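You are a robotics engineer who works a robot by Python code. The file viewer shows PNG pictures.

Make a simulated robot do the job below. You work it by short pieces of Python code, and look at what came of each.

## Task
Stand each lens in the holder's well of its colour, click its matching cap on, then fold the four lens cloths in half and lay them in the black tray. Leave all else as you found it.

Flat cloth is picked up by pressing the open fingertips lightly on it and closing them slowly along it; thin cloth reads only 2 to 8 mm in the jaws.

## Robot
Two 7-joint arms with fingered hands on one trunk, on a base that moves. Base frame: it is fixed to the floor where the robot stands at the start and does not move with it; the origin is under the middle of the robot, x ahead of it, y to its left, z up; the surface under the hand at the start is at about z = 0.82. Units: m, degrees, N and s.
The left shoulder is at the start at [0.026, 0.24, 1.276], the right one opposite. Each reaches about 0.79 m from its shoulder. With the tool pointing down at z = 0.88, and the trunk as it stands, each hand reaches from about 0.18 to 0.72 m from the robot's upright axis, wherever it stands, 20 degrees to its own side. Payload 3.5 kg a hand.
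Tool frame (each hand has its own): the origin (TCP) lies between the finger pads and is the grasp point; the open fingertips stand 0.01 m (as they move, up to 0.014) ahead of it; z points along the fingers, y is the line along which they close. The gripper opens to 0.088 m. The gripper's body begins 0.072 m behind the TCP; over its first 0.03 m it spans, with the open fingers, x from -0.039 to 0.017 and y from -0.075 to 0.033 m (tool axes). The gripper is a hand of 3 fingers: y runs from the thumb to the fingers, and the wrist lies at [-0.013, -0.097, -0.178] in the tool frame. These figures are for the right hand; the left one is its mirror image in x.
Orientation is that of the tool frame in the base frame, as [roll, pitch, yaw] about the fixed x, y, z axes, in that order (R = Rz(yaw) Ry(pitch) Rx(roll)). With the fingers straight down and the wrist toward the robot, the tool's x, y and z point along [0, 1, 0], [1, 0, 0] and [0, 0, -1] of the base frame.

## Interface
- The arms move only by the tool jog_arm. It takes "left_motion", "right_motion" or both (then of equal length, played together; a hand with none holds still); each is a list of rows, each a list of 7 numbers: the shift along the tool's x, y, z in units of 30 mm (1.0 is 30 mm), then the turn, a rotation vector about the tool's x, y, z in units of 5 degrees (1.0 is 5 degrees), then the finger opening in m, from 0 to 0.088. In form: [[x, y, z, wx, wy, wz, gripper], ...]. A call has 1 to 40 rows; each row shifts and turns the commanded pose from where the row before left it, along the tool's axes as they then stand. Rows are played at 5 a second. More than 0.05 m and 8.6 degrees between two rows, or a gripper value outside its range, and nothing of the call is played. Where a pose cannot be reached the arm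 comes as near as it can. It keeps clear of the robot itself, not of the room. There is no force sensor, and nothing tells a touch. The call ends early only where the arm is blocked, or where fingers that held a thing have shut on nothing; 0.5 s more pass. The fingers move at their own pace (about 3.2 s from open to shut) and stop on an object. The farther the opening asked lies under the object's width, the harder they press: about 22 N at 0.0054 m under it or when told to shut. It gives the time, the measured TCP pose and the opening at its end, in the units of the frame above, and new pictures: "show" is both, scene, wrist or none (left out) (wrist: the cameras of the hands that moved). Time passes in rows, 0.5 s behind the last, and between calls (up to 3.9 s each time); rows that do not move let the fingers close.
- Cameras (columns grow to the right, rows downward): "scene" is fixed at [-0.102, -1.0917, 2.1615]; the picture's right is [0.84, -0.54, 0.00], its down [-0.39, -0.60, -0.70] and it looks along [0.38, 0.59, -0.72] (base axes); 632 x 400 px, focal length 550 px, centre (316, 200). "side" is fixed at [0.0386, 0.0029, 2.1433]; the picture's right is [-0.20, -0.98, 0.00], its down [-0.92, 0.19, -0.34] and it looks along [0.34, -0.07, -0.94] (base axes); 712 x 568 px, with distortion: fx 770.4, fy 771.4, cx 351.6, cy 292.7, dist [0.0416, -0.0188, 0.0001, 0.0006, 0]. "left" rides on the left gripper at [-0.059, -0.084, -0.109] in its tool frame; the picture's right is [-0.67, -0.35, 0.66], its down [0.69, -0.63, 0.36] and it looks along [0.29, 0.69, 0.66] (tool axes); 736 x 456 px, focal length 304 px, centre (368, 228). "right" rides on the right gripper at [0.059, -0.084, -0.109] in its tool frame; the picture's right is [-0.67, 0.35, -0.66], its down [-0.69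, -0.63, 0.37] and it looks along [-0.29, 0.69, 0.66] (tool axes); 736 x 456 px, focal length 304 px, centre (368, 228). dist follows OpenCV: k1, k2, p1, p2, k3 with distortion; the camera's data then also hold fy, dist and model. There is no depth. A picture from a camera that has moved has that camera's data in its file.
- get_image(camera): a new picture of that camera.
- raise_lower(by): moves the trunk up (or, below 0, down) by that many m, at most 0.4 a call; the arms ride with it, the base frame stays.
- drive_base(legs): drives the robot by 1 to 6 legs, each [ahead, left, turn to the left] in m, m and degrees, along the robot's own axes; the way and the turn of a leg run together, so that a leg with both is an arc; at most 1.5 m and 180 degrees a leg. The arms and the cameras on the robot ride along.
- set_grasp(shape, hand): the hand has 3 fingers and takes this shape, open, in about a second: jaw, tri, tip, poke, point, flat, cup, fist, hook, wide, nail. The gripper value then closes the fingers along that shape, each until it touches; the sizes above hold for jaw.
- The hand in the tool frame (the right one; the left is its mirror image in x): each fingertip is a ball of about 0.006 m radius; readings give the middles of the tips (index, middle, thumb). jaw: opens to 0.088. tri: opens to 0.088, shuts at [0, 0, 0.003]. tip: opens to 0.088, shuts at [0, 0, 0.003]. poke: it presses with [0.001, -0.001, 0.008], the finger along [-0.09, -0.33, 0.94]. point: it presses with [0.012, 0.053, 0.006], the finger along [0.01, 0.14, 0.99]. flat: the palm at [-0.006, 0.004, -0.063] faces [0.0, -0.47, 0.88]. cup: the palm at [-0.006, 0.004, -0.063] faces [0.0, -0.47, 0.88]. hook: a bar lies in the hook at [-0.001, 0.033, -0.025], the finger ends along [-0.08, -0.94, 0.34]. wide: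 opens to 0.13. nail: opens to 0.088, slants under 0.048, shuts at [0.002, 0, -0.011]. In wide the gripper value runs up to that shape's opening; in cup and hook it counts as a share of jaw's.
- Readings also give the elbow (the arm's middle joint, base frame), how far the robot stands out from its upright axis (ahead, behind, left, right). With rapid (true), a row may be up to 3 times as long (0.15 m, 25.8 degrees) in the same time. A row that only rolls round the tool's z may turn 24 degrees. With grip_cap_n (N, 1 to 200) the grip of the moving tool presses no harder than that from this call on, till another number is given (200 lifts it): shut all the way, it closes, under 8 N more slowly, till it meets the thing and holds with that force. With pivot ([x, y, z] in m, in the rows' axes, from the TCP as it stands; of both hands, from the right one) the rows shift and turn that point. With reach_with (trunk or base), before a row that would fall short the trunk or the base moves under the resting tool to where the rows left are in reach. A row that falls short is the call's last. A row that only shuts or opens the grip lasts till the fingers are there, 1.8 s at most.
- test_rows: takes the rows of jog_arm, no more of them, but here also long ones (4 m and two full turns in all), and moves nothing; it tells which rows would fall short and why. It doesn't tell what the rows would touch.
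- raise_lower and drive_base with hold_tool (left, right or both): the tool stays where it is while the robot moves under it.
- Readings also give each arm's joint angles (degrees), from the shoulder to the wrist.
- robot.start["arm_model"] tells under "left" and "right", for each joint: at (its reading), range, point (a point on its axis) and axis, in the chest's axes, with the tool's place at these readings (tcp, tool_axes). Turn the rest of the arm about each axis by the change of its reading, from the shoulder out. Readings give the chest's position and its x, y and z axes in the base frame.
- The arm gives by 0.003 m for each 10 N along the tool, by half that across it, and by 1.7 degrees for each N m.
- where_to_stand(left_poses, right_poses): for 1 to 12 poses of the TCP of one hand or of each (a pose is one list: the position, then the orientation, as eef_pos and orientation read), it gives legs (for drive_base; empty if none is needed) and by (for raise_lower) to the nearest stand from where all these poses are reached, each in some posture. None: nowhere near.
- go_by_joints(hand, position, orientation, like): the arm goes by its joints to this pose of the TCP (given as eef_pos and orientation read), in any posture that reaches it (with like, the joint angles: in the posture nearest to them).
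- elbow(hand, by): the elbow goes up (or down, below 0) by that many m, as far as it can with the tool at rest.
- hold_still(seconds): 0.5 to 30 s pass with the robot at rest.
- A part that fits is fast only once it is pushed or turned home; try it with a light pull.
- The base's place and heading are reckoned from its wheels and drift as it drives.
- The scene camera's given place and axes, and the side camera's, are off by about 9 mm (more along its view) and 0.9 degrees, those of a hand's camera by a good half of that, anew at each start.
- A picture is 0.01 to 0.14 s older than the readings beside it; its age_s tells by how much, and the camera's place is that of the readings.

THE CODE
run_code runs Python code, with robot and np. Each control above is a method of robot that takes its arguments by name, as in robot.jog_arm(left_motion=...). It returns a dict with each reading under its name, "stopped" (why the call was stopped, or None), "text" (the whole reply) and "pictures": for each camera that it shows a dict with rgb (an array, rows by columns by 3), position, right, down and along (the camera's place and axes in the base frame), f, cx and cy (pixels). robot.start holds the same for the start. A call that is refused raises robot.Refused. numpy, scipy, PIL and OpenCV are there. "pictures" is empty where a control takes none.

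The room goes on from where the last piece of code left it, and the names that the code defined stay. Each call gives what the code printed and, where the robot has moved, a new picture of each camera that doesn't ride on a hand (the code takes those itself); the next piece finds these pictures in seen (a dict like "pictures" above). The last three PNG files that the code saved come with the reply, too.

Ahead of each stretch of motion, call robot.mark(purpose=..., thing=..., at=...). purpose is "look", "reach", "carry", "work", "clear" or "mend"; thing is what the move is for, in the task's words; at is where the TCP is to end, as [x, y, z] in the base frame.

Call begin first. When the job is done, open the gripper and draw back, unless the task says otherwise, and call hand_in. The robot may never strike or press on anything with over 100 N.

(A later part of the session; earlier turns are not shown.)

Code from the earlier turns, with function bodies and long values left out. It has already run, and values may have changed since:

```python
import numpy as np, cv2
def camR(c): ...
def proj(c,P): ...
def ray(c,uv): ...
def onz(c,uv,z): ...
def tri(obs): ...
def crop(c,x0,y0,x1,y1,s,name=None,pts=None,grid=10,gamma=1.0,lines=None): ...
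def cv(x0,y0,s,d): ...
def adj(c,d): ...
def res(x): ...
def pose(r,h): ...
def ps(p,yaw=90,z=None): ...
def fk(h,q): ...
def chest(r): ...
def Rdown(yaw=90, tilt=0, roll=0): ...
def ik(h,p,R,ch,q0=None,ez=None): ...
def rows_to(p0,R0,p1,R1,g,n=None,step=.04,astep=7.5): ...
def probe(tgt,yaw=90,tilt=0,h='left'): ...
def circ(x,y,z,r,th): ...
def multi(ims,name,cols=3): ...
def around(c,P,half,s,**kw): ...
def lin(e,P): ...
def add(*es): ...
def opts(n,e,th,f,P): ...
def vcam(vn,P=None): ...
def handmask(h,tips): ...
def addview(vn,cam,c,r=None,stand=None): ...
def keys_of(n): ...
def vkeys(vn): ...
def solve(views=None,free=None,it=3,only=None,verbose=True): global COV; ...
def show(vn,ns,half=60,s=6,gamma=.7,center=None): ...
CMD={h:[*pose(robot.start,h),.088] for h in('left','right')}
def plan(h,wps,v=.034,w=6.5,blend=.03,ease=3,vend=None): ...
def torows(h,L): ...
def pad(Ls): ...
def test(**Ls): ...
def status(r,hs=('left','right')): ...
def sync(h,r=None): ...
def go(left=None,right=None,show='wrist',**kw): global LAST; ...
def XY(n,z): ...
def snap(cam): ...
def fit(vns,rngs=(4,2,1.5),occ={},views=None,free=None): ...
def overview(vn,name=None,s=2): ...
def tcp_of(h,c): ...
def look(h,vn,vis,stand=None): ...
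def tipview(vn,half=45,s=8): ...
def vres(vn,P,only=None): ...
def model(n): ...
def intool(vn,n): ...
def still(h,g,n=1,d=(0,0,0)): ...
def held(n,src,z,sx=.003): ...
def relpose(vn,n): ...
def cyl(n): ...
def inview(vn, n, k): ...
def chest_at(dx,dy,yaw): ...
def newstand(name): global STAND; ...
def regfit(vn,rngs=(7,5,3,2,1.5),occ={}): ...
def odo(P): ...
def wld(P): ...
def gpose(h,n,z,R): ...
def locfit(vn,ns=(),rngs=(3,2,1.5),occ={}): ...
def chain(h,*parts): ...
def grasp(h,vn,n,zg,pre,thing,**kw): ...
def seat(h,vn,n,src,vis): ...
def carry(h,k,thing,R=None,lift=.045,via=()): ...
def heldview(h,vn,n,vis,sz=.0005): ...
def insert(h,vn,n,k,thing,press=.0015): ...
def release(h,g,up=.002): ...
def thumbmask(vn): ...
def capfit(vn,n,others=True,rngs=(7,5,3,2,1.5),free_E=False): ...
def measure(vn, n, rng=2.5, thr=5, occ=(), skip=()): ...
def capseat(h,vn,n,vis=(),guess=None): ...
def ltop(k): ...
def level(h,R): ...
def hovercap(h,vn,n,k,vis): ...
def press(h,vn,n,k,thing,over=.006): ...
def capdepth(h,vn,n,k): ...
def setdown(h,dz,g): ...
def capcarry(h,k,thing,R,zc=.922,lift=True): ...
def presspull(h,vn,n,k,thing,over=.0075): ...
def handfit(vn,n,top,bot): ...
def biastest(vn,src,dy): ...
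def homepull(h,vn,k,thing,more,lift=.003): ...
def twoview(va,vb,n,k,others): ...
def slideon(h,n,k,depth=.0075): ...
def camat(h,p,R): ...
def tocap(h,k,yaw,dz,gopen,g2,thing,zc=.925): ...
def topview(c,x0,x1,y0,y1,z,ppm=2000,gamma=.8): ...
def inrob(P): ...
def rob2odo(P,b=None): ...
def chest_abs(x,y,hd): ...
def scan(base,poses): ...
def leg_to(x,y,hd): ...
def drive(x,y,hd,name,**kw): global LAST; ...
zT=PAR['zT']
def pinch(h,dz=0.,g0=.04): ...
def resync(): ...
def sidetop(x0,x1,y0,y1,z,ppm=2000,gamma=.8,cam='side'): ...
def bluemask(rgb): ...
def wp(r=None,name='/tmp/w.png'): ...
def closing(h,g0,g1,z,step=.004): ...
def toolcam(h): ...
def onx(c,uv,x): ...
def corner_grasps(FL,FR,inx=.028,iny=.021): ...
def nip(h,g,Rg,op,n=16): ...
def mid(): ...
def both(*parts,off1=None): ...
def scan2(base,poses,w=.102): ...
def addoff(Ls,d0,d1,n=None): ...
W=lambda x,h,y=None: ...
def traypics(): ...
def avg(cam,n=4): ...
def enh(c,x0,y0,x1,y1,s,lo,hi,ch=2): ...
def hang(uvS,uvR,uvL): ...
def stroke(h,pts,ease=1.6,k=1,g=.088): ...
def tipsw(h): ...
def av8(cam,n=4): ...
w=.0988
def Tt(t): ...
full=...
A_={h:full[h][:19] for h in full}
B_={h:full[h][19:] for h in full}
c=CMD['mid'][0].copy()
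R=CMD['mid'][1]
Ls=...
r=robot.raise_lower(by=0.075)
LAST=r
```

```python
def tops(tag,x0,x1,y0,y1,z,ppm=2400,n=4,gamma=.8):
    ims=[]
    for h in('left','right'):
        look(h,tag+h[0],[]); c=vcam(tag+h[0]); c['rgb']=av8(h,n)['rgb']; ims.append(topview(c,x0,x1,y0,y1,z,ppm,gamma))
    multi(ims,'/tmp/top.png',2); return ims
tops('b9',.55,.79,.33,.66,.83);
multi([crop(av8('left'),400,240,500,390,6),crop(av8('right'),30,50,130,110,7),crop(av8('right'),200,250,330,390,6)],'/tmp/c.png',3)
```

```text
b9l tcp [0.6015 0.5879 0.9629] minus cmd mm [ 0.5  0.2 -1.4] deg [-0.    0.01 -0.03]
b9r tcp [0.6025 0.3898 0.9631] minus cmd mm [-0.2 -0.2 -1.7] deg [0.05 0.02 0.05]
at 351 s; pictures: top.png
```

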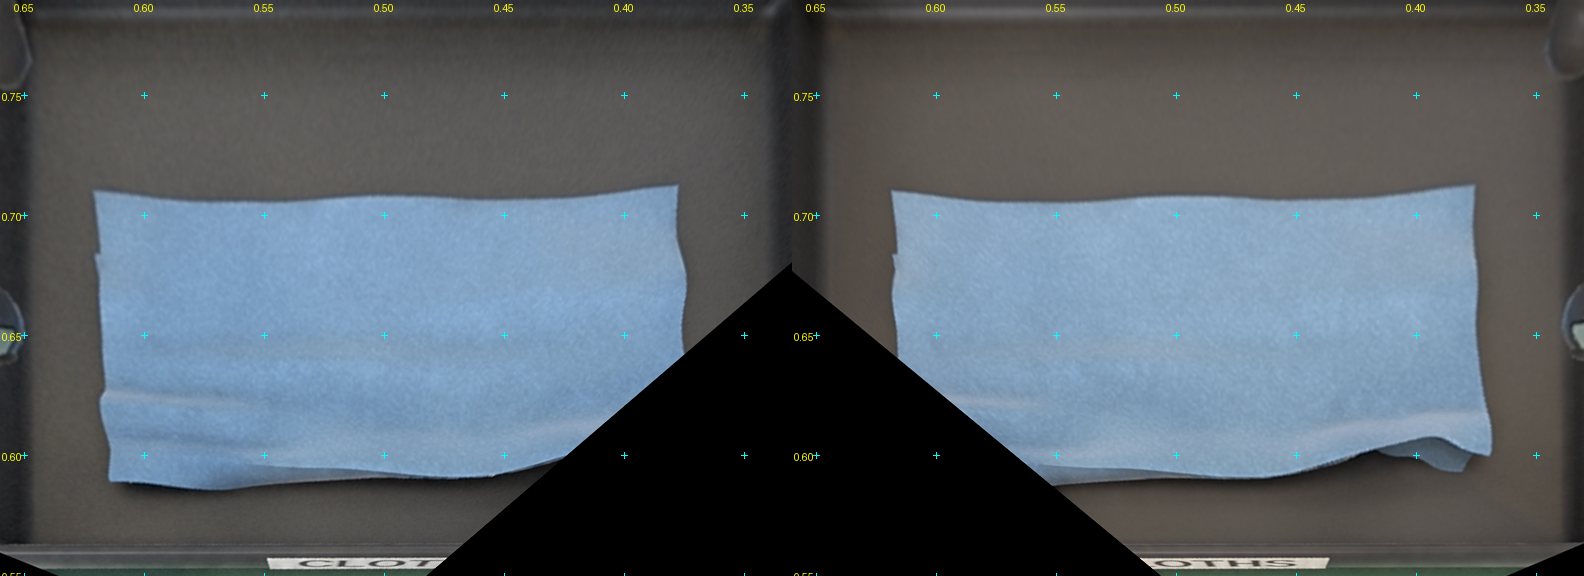

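View /tmp/c.png

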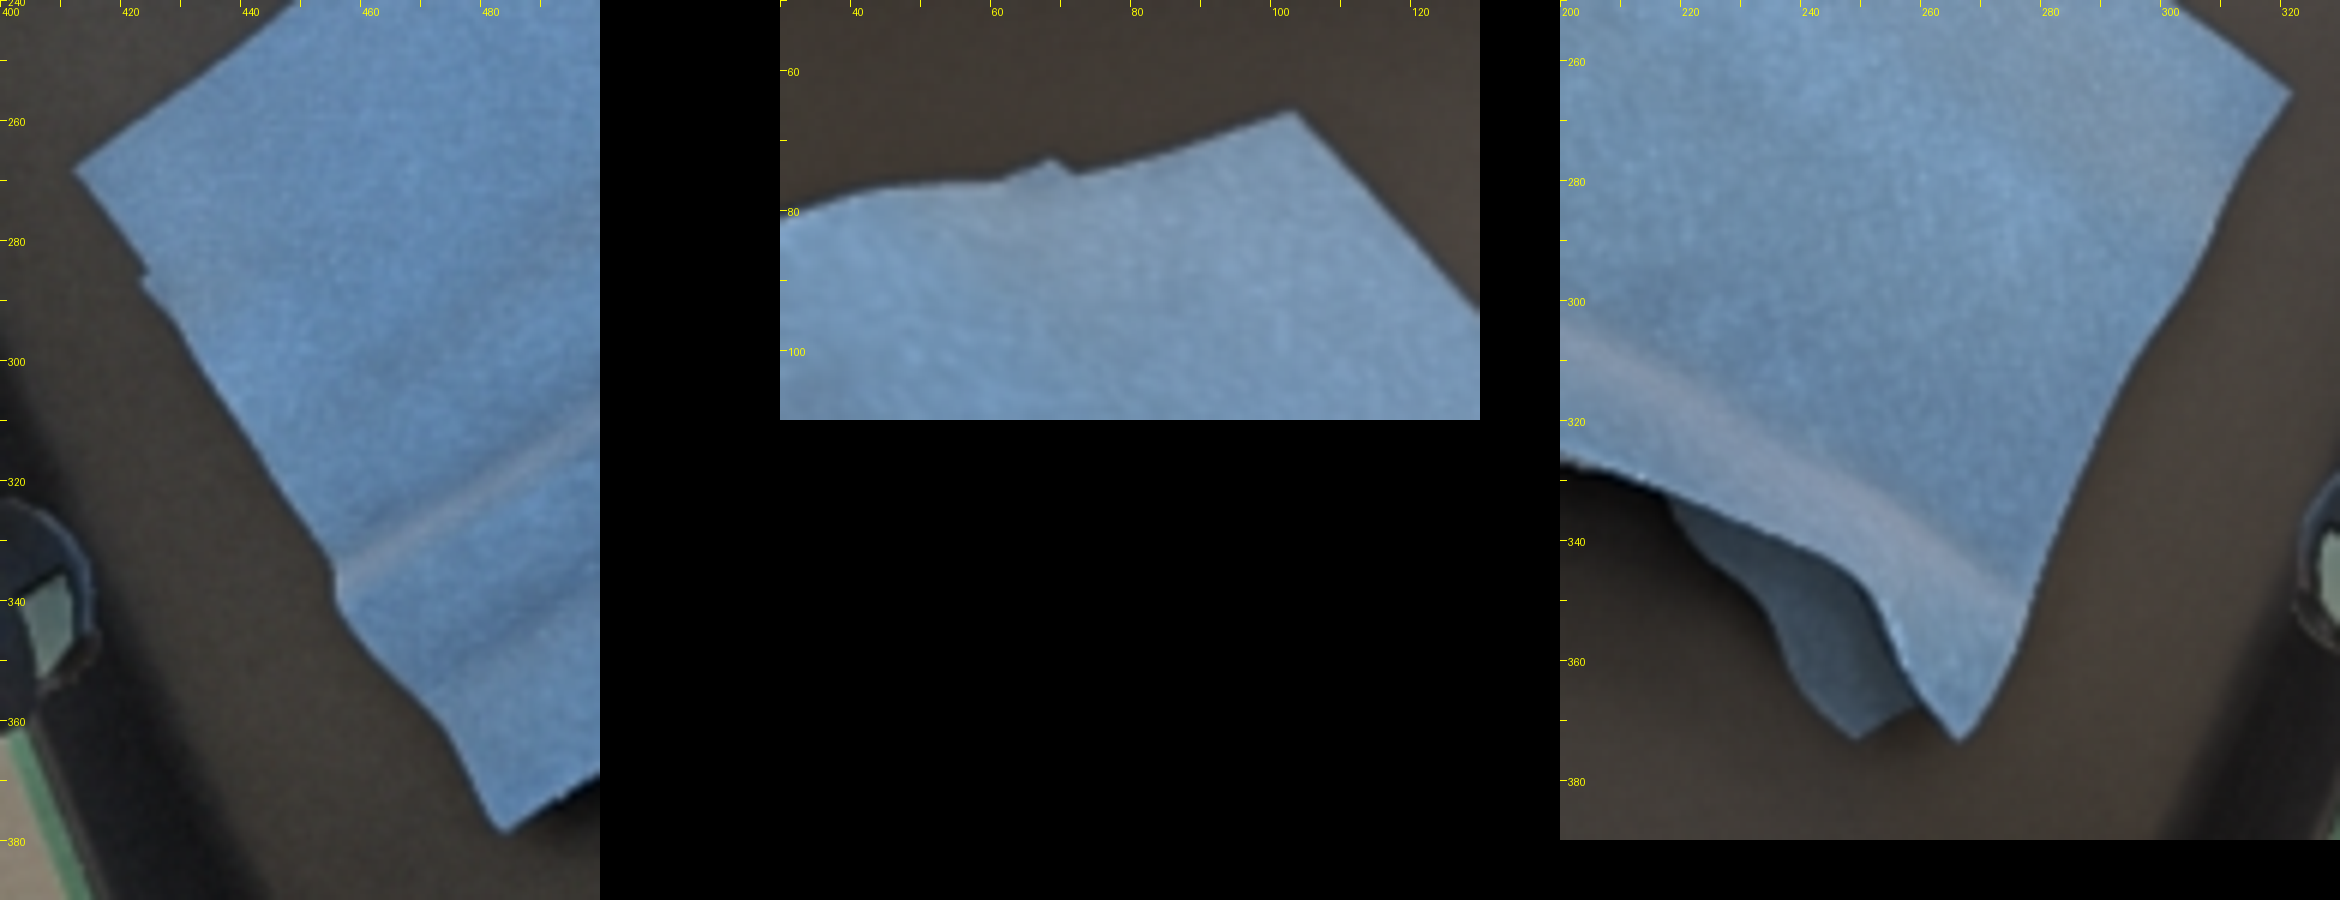

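```python
cl,cr,cc=av8('left',8),av8('right',8),av8('scene',8)
a=crop(cl,405,255,495,385,7); b=crop(cr,0,55,120,105,8); c=crop(cr,210,255,330,385,7); d=crop(cc,250,118,292,146,20,gamma=.7)
multi([a,c],'/tmp/c1.png',2); multi([b,d],'/tmp/c2.png',2)
```

```text
at 351 s; pictures: c1.png, c2.png
```

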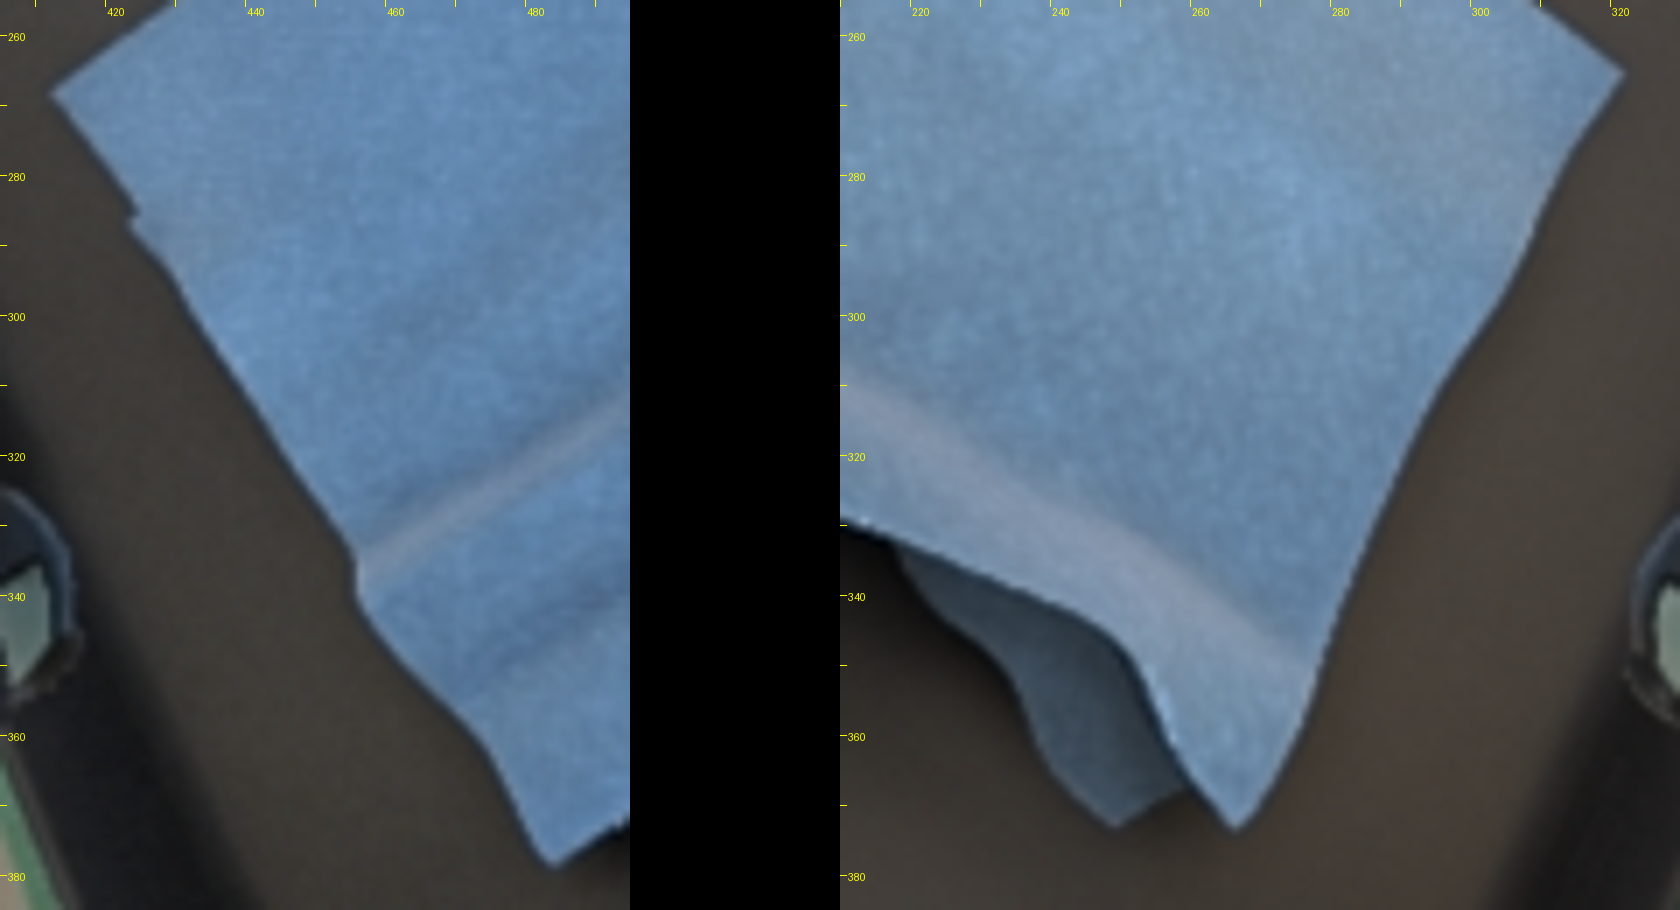

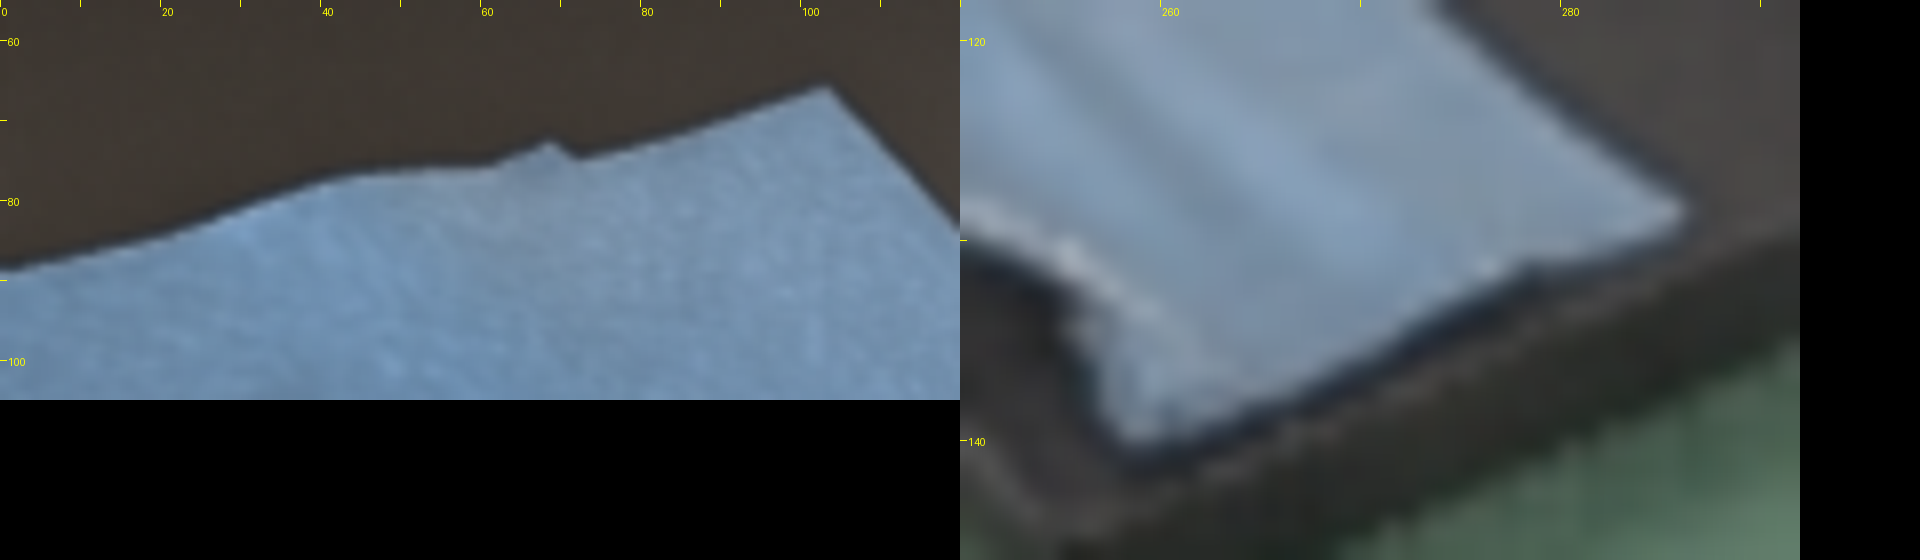

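```python
resync(); mid()
print(LAST['left_fingertips'],LAST['right_fingertips'])
for t,x in((0,.648),(6,.64),(10,.635)):
    Ls=both(([(W(x,.035),Tt(t),.034,.02),(W(x,.0095),None,None,.006),(W(x-.017,.0095),None,None,.004),(W(x-.019,.03),None,None,.008)],dict(ease=1.5)))
    print(t,x,test(**Ls))
```

```text
[[-0.0054, 0.0244, 0.0033], [0.0092, 0.0234, 0.0023], [-0.0003, -0.0242, 0.0021]] [[0.0051, 0.0237, 0.0027], [-0.0092, 0.024, 0.0041], [0.0003, -0.0254, 0.0021]]
0 0.648 ([19, 19], ['every row is in reach'])
6 0.64 ([18, 18], ['every row is in reach'])
10 0.635 ([18, 18], ['every row is in reach'])
at 351 s; pictures: scene, side
```

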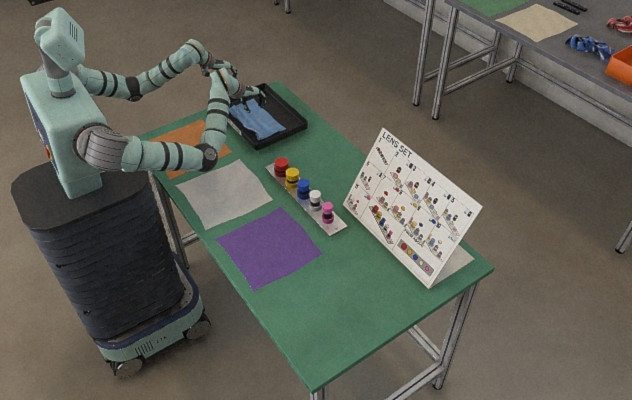

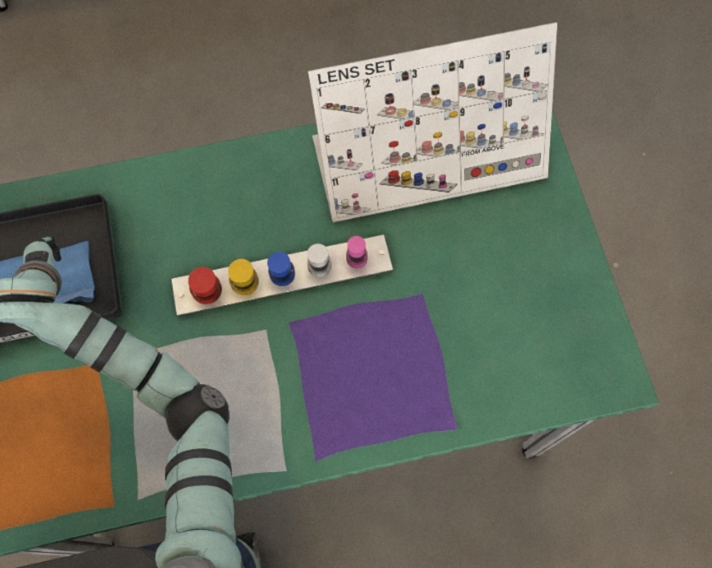

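```python
robot.mark(purpose='work',thing='blue lens cloth',at=[0.63,0.489,0.834])
x=.648
Ls=both(([(W(x,.035),Tt(0),.034,.022),(W(x,.0095),None,None,.006)],dict(ease=1.5)),([(W(x-.018,.0095),None,None,.004)],dict(ease=1.2)))
r=go(**Ls); wp(r)
```

```text
t 354.8 stopped None base [-0.0221, 0.4349, -0.8] chest [-0.0142, 0.435, 1.1744]
  left [0.6293, 0.5874, 0.8355] [179.9, 0.0, 90.6] err mm [-0.3 -0.4  1.6] grip 0.0348 elbow [0.268, 0.716, 0.983] q [50.0, 18.1, -21.5, 67.8, 37.8, -81.2, 52.7]
  right [0.6308, 0.3899, 0.8351] [179.7, 0.0, 90.5] err mm [ 0.4 -0.3  1. ] grip 0.0348 elbow [0.295, 0.211, 1.02] q [61.9, 10.2, -37.5, 54.5, 37.9, -76.2, 64.7]
at 355 s; pictures: scene, side, w.png
```

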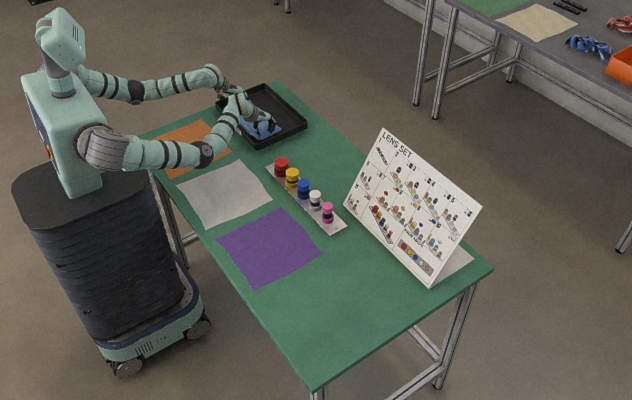

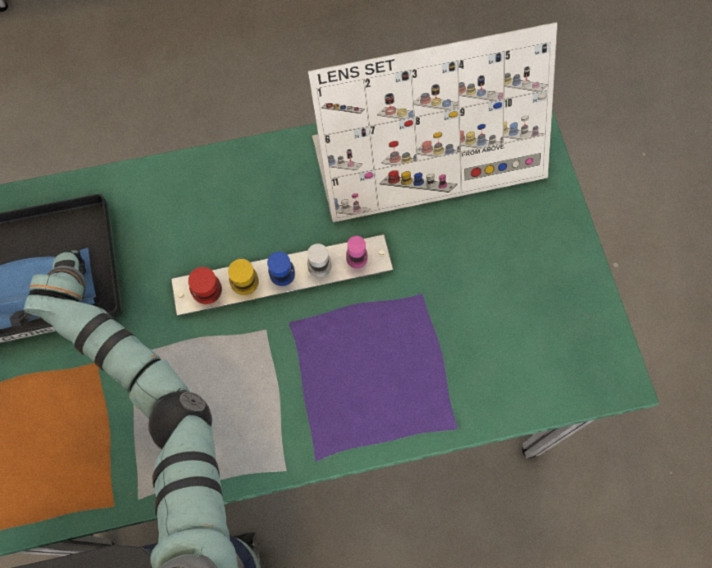

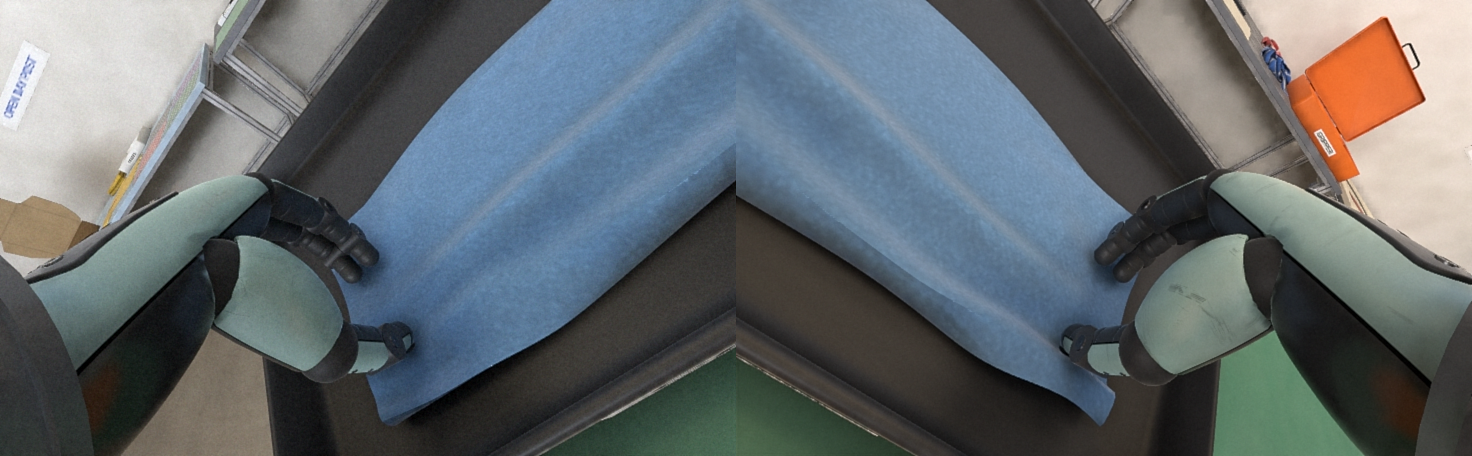

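```python
tops('b10',.55,.79,.33,.66,.83); traypics()
```

```text
b10l tcp [0.6294 0.5874 0.8354] minus cmd mm [-0.2 -0.4  1.5] deg [-0.03 -0.2   0.05]
b10r tcp [0.631  0.3898 0.8352] minus cmd mm [ 0.6 -0.4  1. ] deg [ 0.06 -0.27  0.07]
at 355 s; pictures: top.png, tr.png
```

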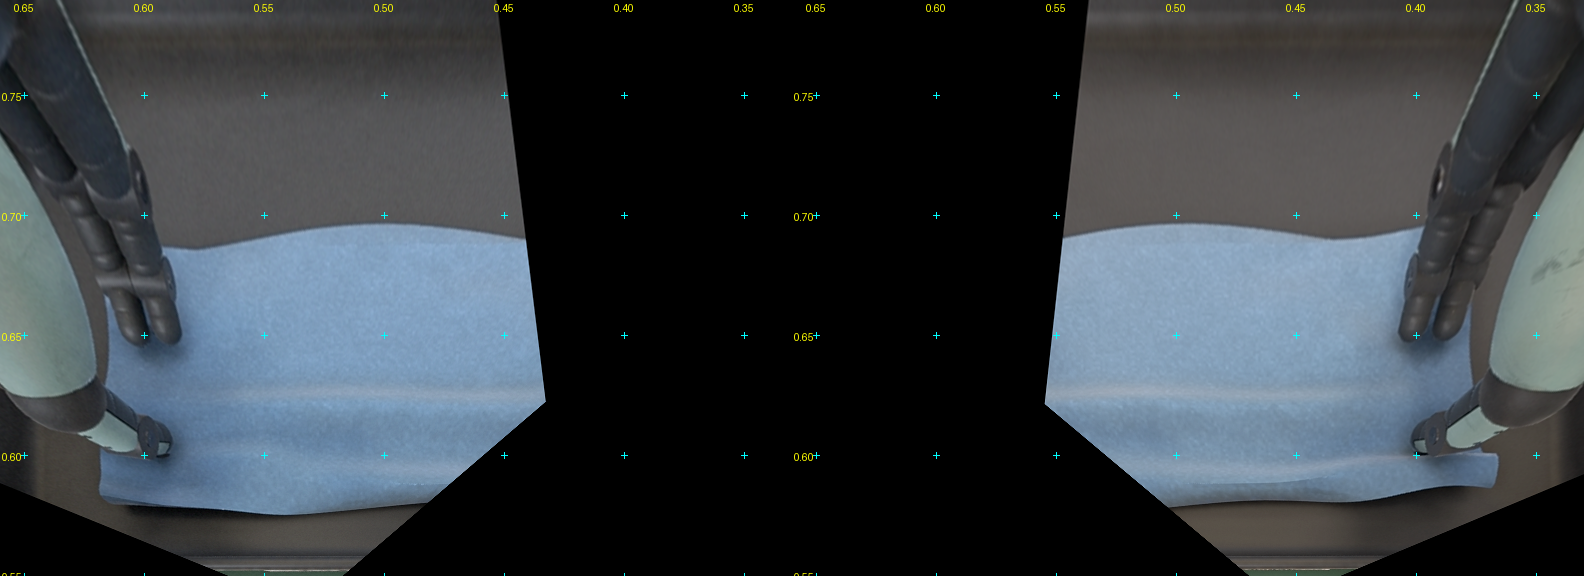

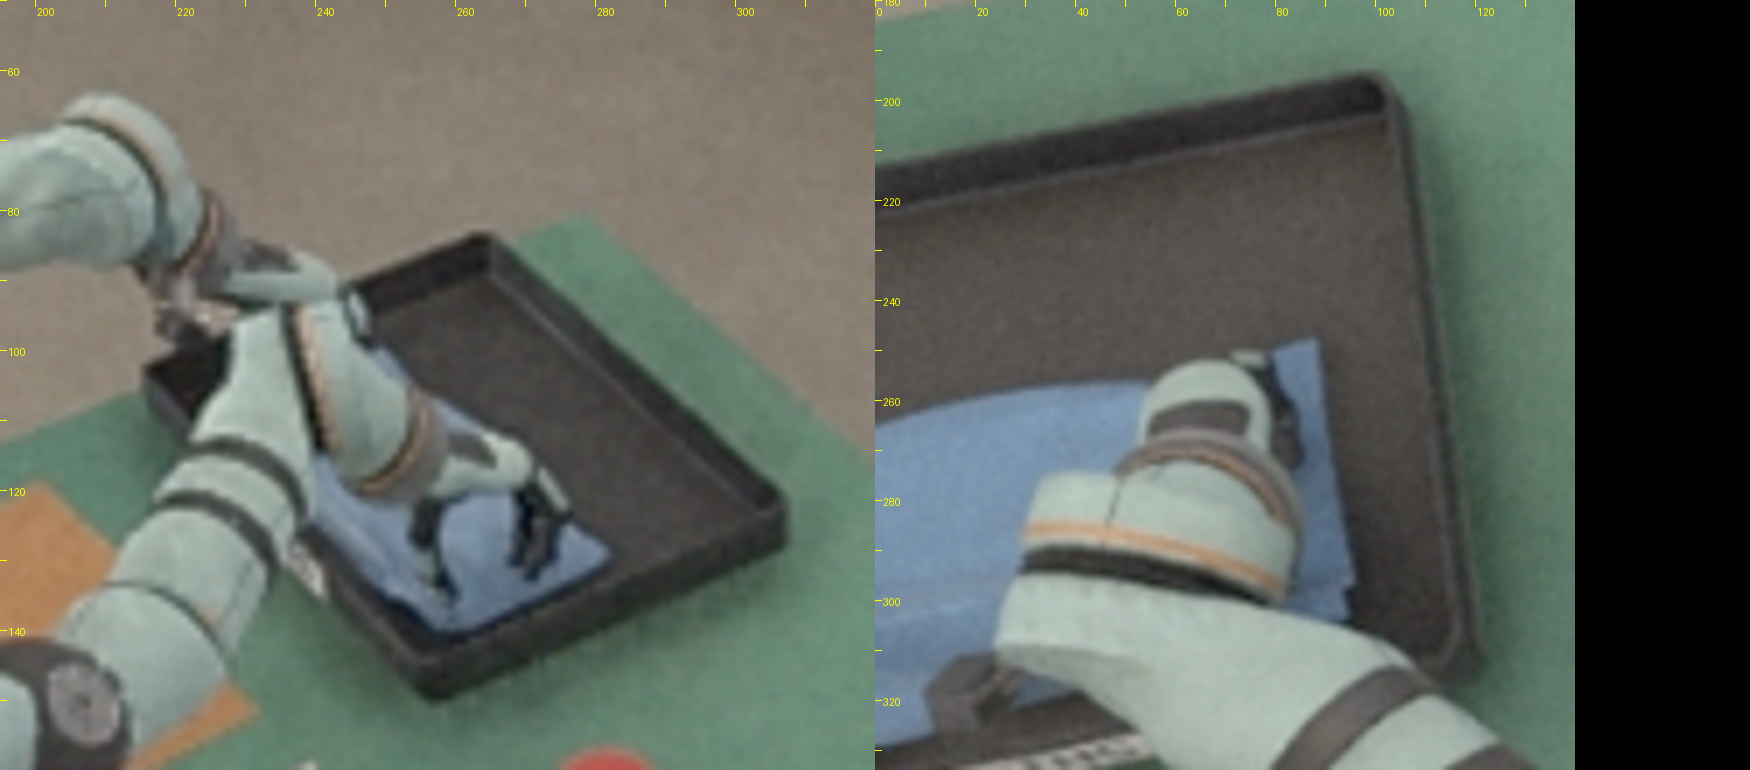

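```python
OR=dict(FL=np.array([.4724,.6301]),FR=np.array([.4787,.3797]),NL=np.array([.2208,.6264]),NR=np.array([.2264,.3742]))
G,yaw=corner_grasps(OR['FL'],OR['FR'],inx=.026); print(G,yaw)
Rg=Rdown(yaw,0)
Ls={}
for h in G:
    p=CMD[h][0]; g=odo([*G[h],.8288])
    Ls[h]=plan(h,[(p+[0,0,.03],None,None,.012),(p+[-.03,0,.062],None,.042,.02),(np.r_[g[0]+.03,g[1],.893],Rg,.054,.03),(g+[0,0,.04],Rg,.056,.02)],ease=2)
print(test(**Ls))
robot.mark(purpose='reach',thing='orange lens cloth',at=[0.45,0.50,0.829])
r=go(**Ls); wp(r); tops('o1',.38,.75,.33,.68,.821,ppm=2000);
```

```text
{'left': array([0.4469, 0.6085]), 'right': array([0.4522, 0.4   ])} 91.44124311116167
([13, 13], ['every row is in reach'])
t 357.9 stopped None base [-0.0221, 0.4349, -0.8] chest [-0.015, 0.4351, 1.1742]
  left [0.4461, 0.6009, 0.8693] [-179.8, 0.0, 91.3] err mm [-0.8 -0.6  0.5] grip 0.0551 elbow [0.147, 0.757, 0.904] q [23.0, 20.0, -18.5, 120.1, 46.0, -117.2, 71.7]
  right [0.4514, 0.3935, 0.8692] [-179.9, -0.1, 91.0] err mm [-0.8  0.5  0.4] grip 0.0548 elbow [0.206, 0.163, 0.928] q [37.6, 13.4, -37.7, 108.6, 44.0, -119.6, 88.9]
o1l tcp [0.4464 0.601  0.8692] minus cmd mm [-0.6 -0.5  0.4] deg [-0.01  0.15 -0.12]
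o1r tcp [0.4516 0.3934 0.8693] minus cmd mm [-0.6  0.3  0.5] deg [ 0.11  0.17 -0.37]
at 358 s; pictures: scene, side, w.png, top.png
```

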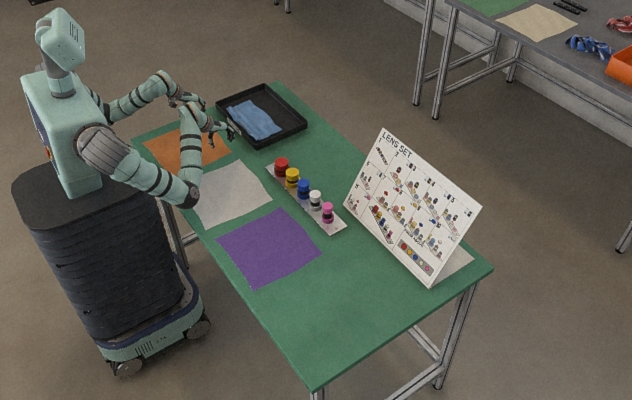

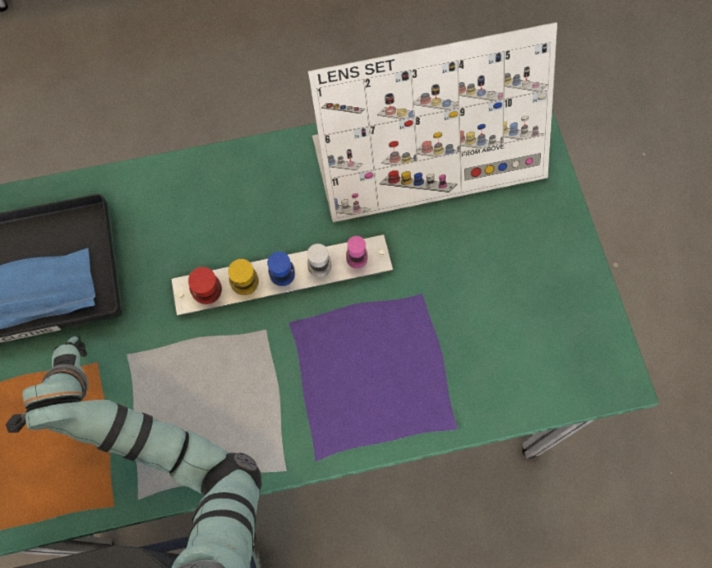

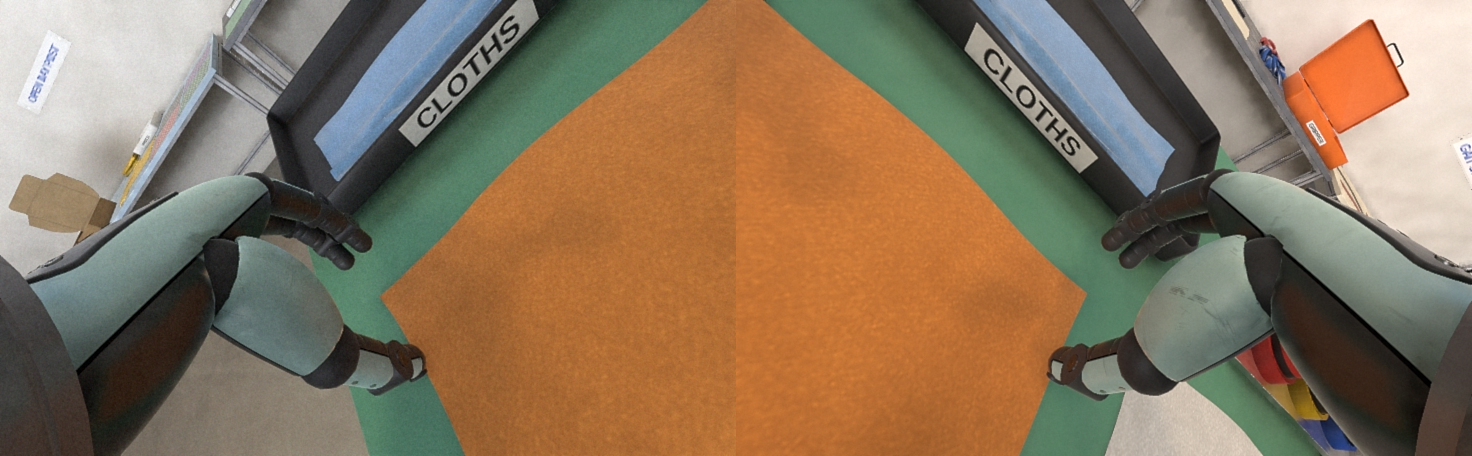

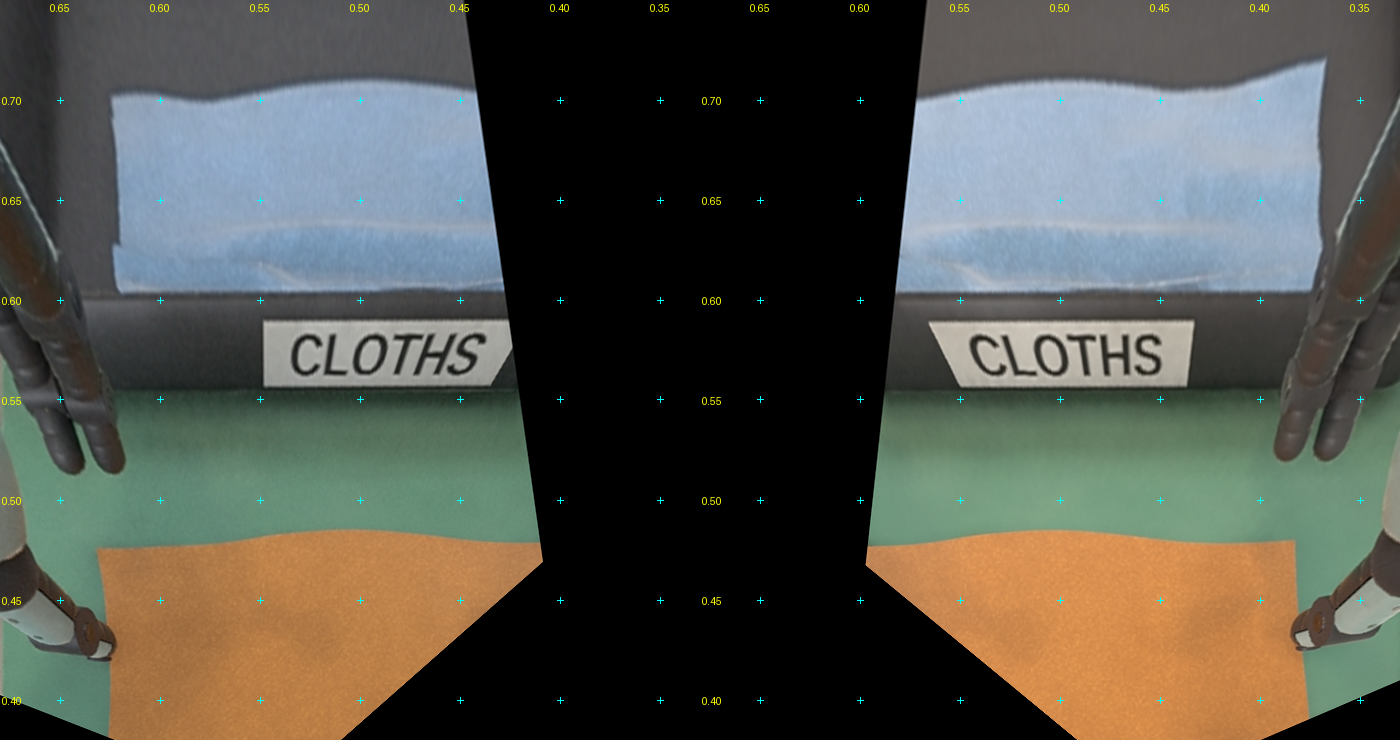

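```python
G={'left':np.array([.4505,.610]),'right':np.array([.453,.4035])}; Rg=Rdown(90.7,0)
Ls={h:nip(h,odo([*G[h],.8288]),Rg,.056,14) for h in G}
print(test(**Ls))
r=go(**Ls,grip_cap_n=7); wp(r)
```

```text
([21, 21], ['every row is in reach'])
t 364.8 stopped None base [-0.0221, 0.4349, -0.8] chest [-0.0161, 0.4348, 1.1744]
  left [0.4494, 0.6021, 0.8304] [-179.6, 0.0, 90.8] err mm [-1.1 -0.9  1.6] grip 0.0 elbow [0.135, 0.769, 0.904] q [20.9, 22.3, -21.7, 115.1, 40.2, -105.7, 68.1]
  right [0.4523, 0.3965, 0.8311] [-179.9, 0.1, 90.5] err mm [-0.7  0.   2.3] grip 0.0 elbow [0.202, 0.154, 0.927] q [36.9, 15.3, -42.5, 103.9, 38.8, -110.5, 88.8]
at 365 s; pictures: scene, side, w.png
```

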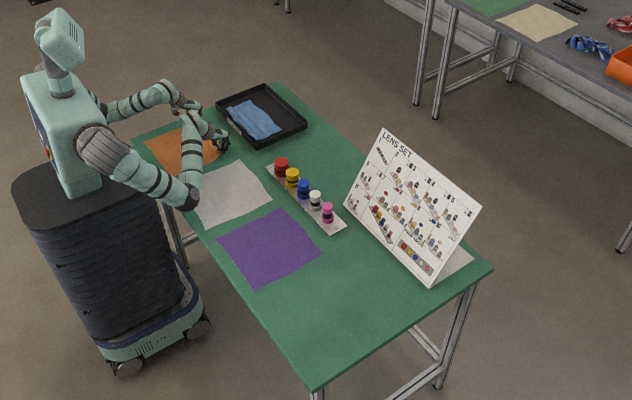

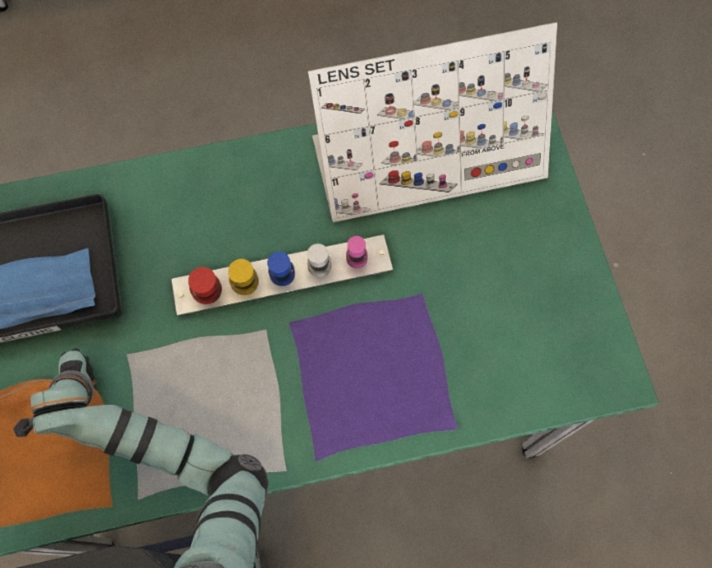

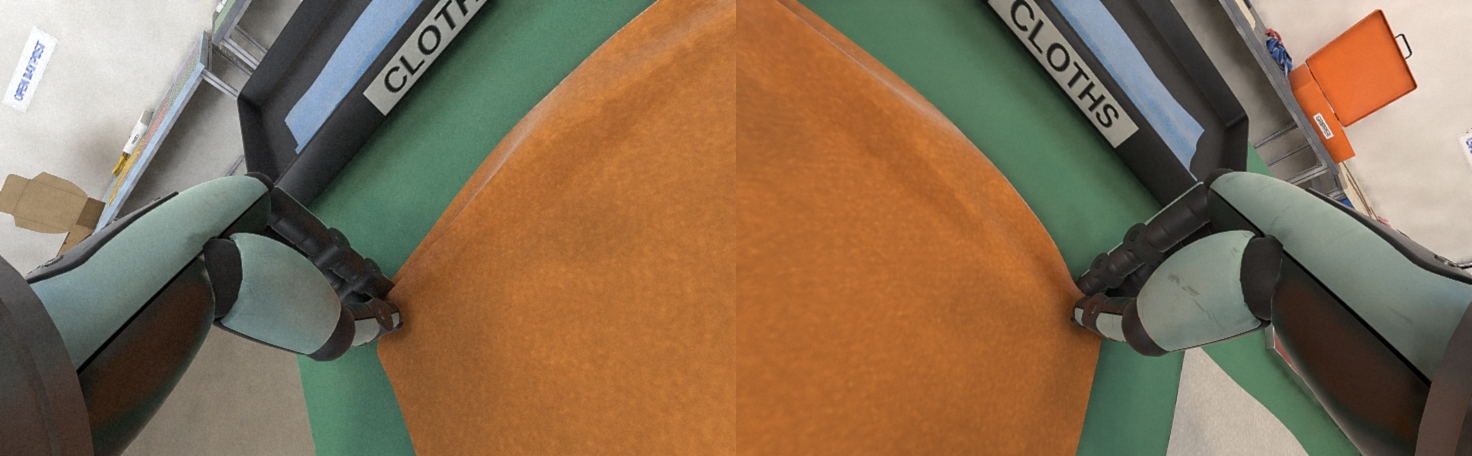

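```python
mid(); c=CMD['mid'][0].copy(); print(c); yc=c[1]
def Pw(x,h,y): return np.array([x,y,zT+h])
def Ry(t,yaw=90.7): return Rdown(yaw,t)
for xe,te in((.37,15),(.36,10),(.35,10),(.34,5),(.33,0),(.32,0)):
    Ls=both(([(Pw(.46,.05,yc),Ry(4),0,.012),(Pw(.52,.125,yc),Ry(15),0,.02)],dict(ease=2)),([(Pw(xe+.095,.11,yc),Ry(18),0,.018),(Pw(xe+.045,.07,yc),Ry(16),0,.016),(Pw(xe+.012,.035,yc),Ry(te),0,.012),(Pw(xe,.02,yc),Ry(te),0,.008)],dict(ease=2)))
    print(xe,te,test(**Ls))
```

```text
[0.4517 0.4998 0.8288]
0.37 15 ([26, 26], ['every row is in reach'])
0.36 10 ([26, 26], ['every row is in reach'])
0.35 10 ([27, 27], ['every row is in reach'])
0.34 5 ([27, 27], ['every row is in reach'])
0.33 0 ([28, 28], ['every row is in reach'])
0.32 0 ([29, 29], ['every row is in reach'])
at 365 s; pictures: scene, side
```

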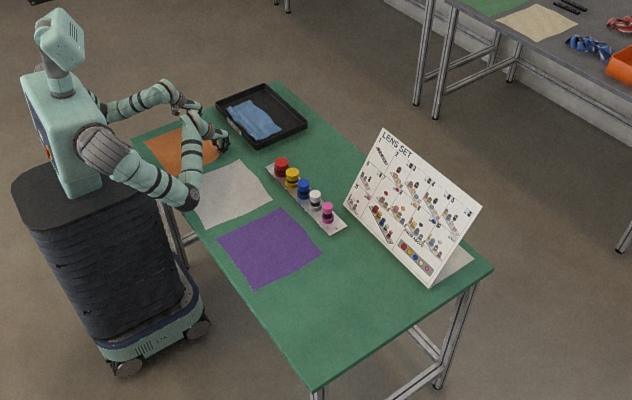

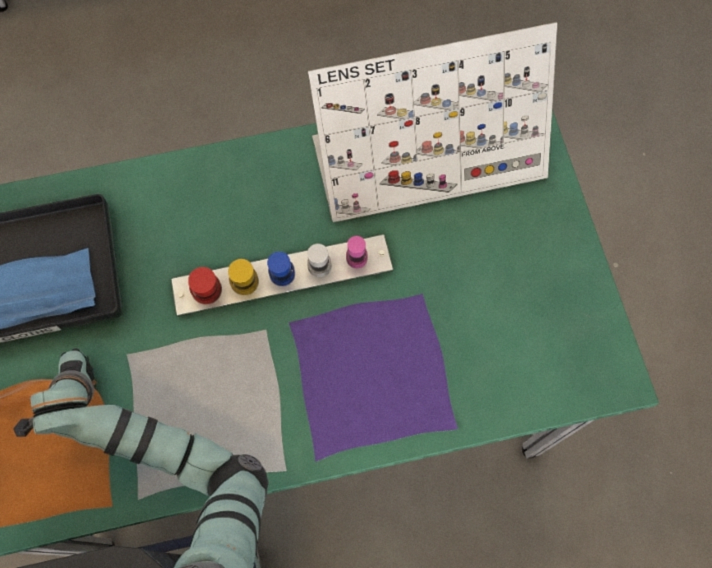

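```python
robot.mark(purpose='work',thing='orange lens cloth',at=[0.355,0.50,0.84])
Ls=both(([(Pw(.454,.03,yc),Ry(2),0,.008),(Pw(.47,.075,yc),Ry(7),0,.016),(Pw(.507,.125,yc),Ry(14),0,.018)],dict(ease=2)))
r=go(**Ls); wp(r)
def orpics():
    cs,cc=av8('side'),av8('scene')
    multi([crop(cs,0,320,150,540,4),crop(cc,130,80,260,200,7,gamma=.8)],'/tmp/o.png',2); return cs,cc
cs,cc=orpics()
```

```text
t 367.5 stopped None base [-0.0221, 0.4349, -0.8] chest [-0.0145, 0.435, 1.1737]
  left [0.5052, 0.6026, 0.9438] [165.9, 0.2, 90.7] err mm [-0.5 -0.4 -0.2] grip 0.0 elbow [0.188, 0.765, 0.927] q [30.9, 23.0, -17.0, 119.9, 39.8, -108.6, 68.1]
  right [0.5073, 0.3968, 0.9446] [165.9, -0.2, 90.6] err mm [-1.   0.3  0.6] grip 0.0 elbow [0.244, 0.161, 0.959] q [46.1, 15.7, -37.3, 108.7, 36.9, -114.1, 87.6]
at 375 s; pictures: scene, side, w.png, o.png
```

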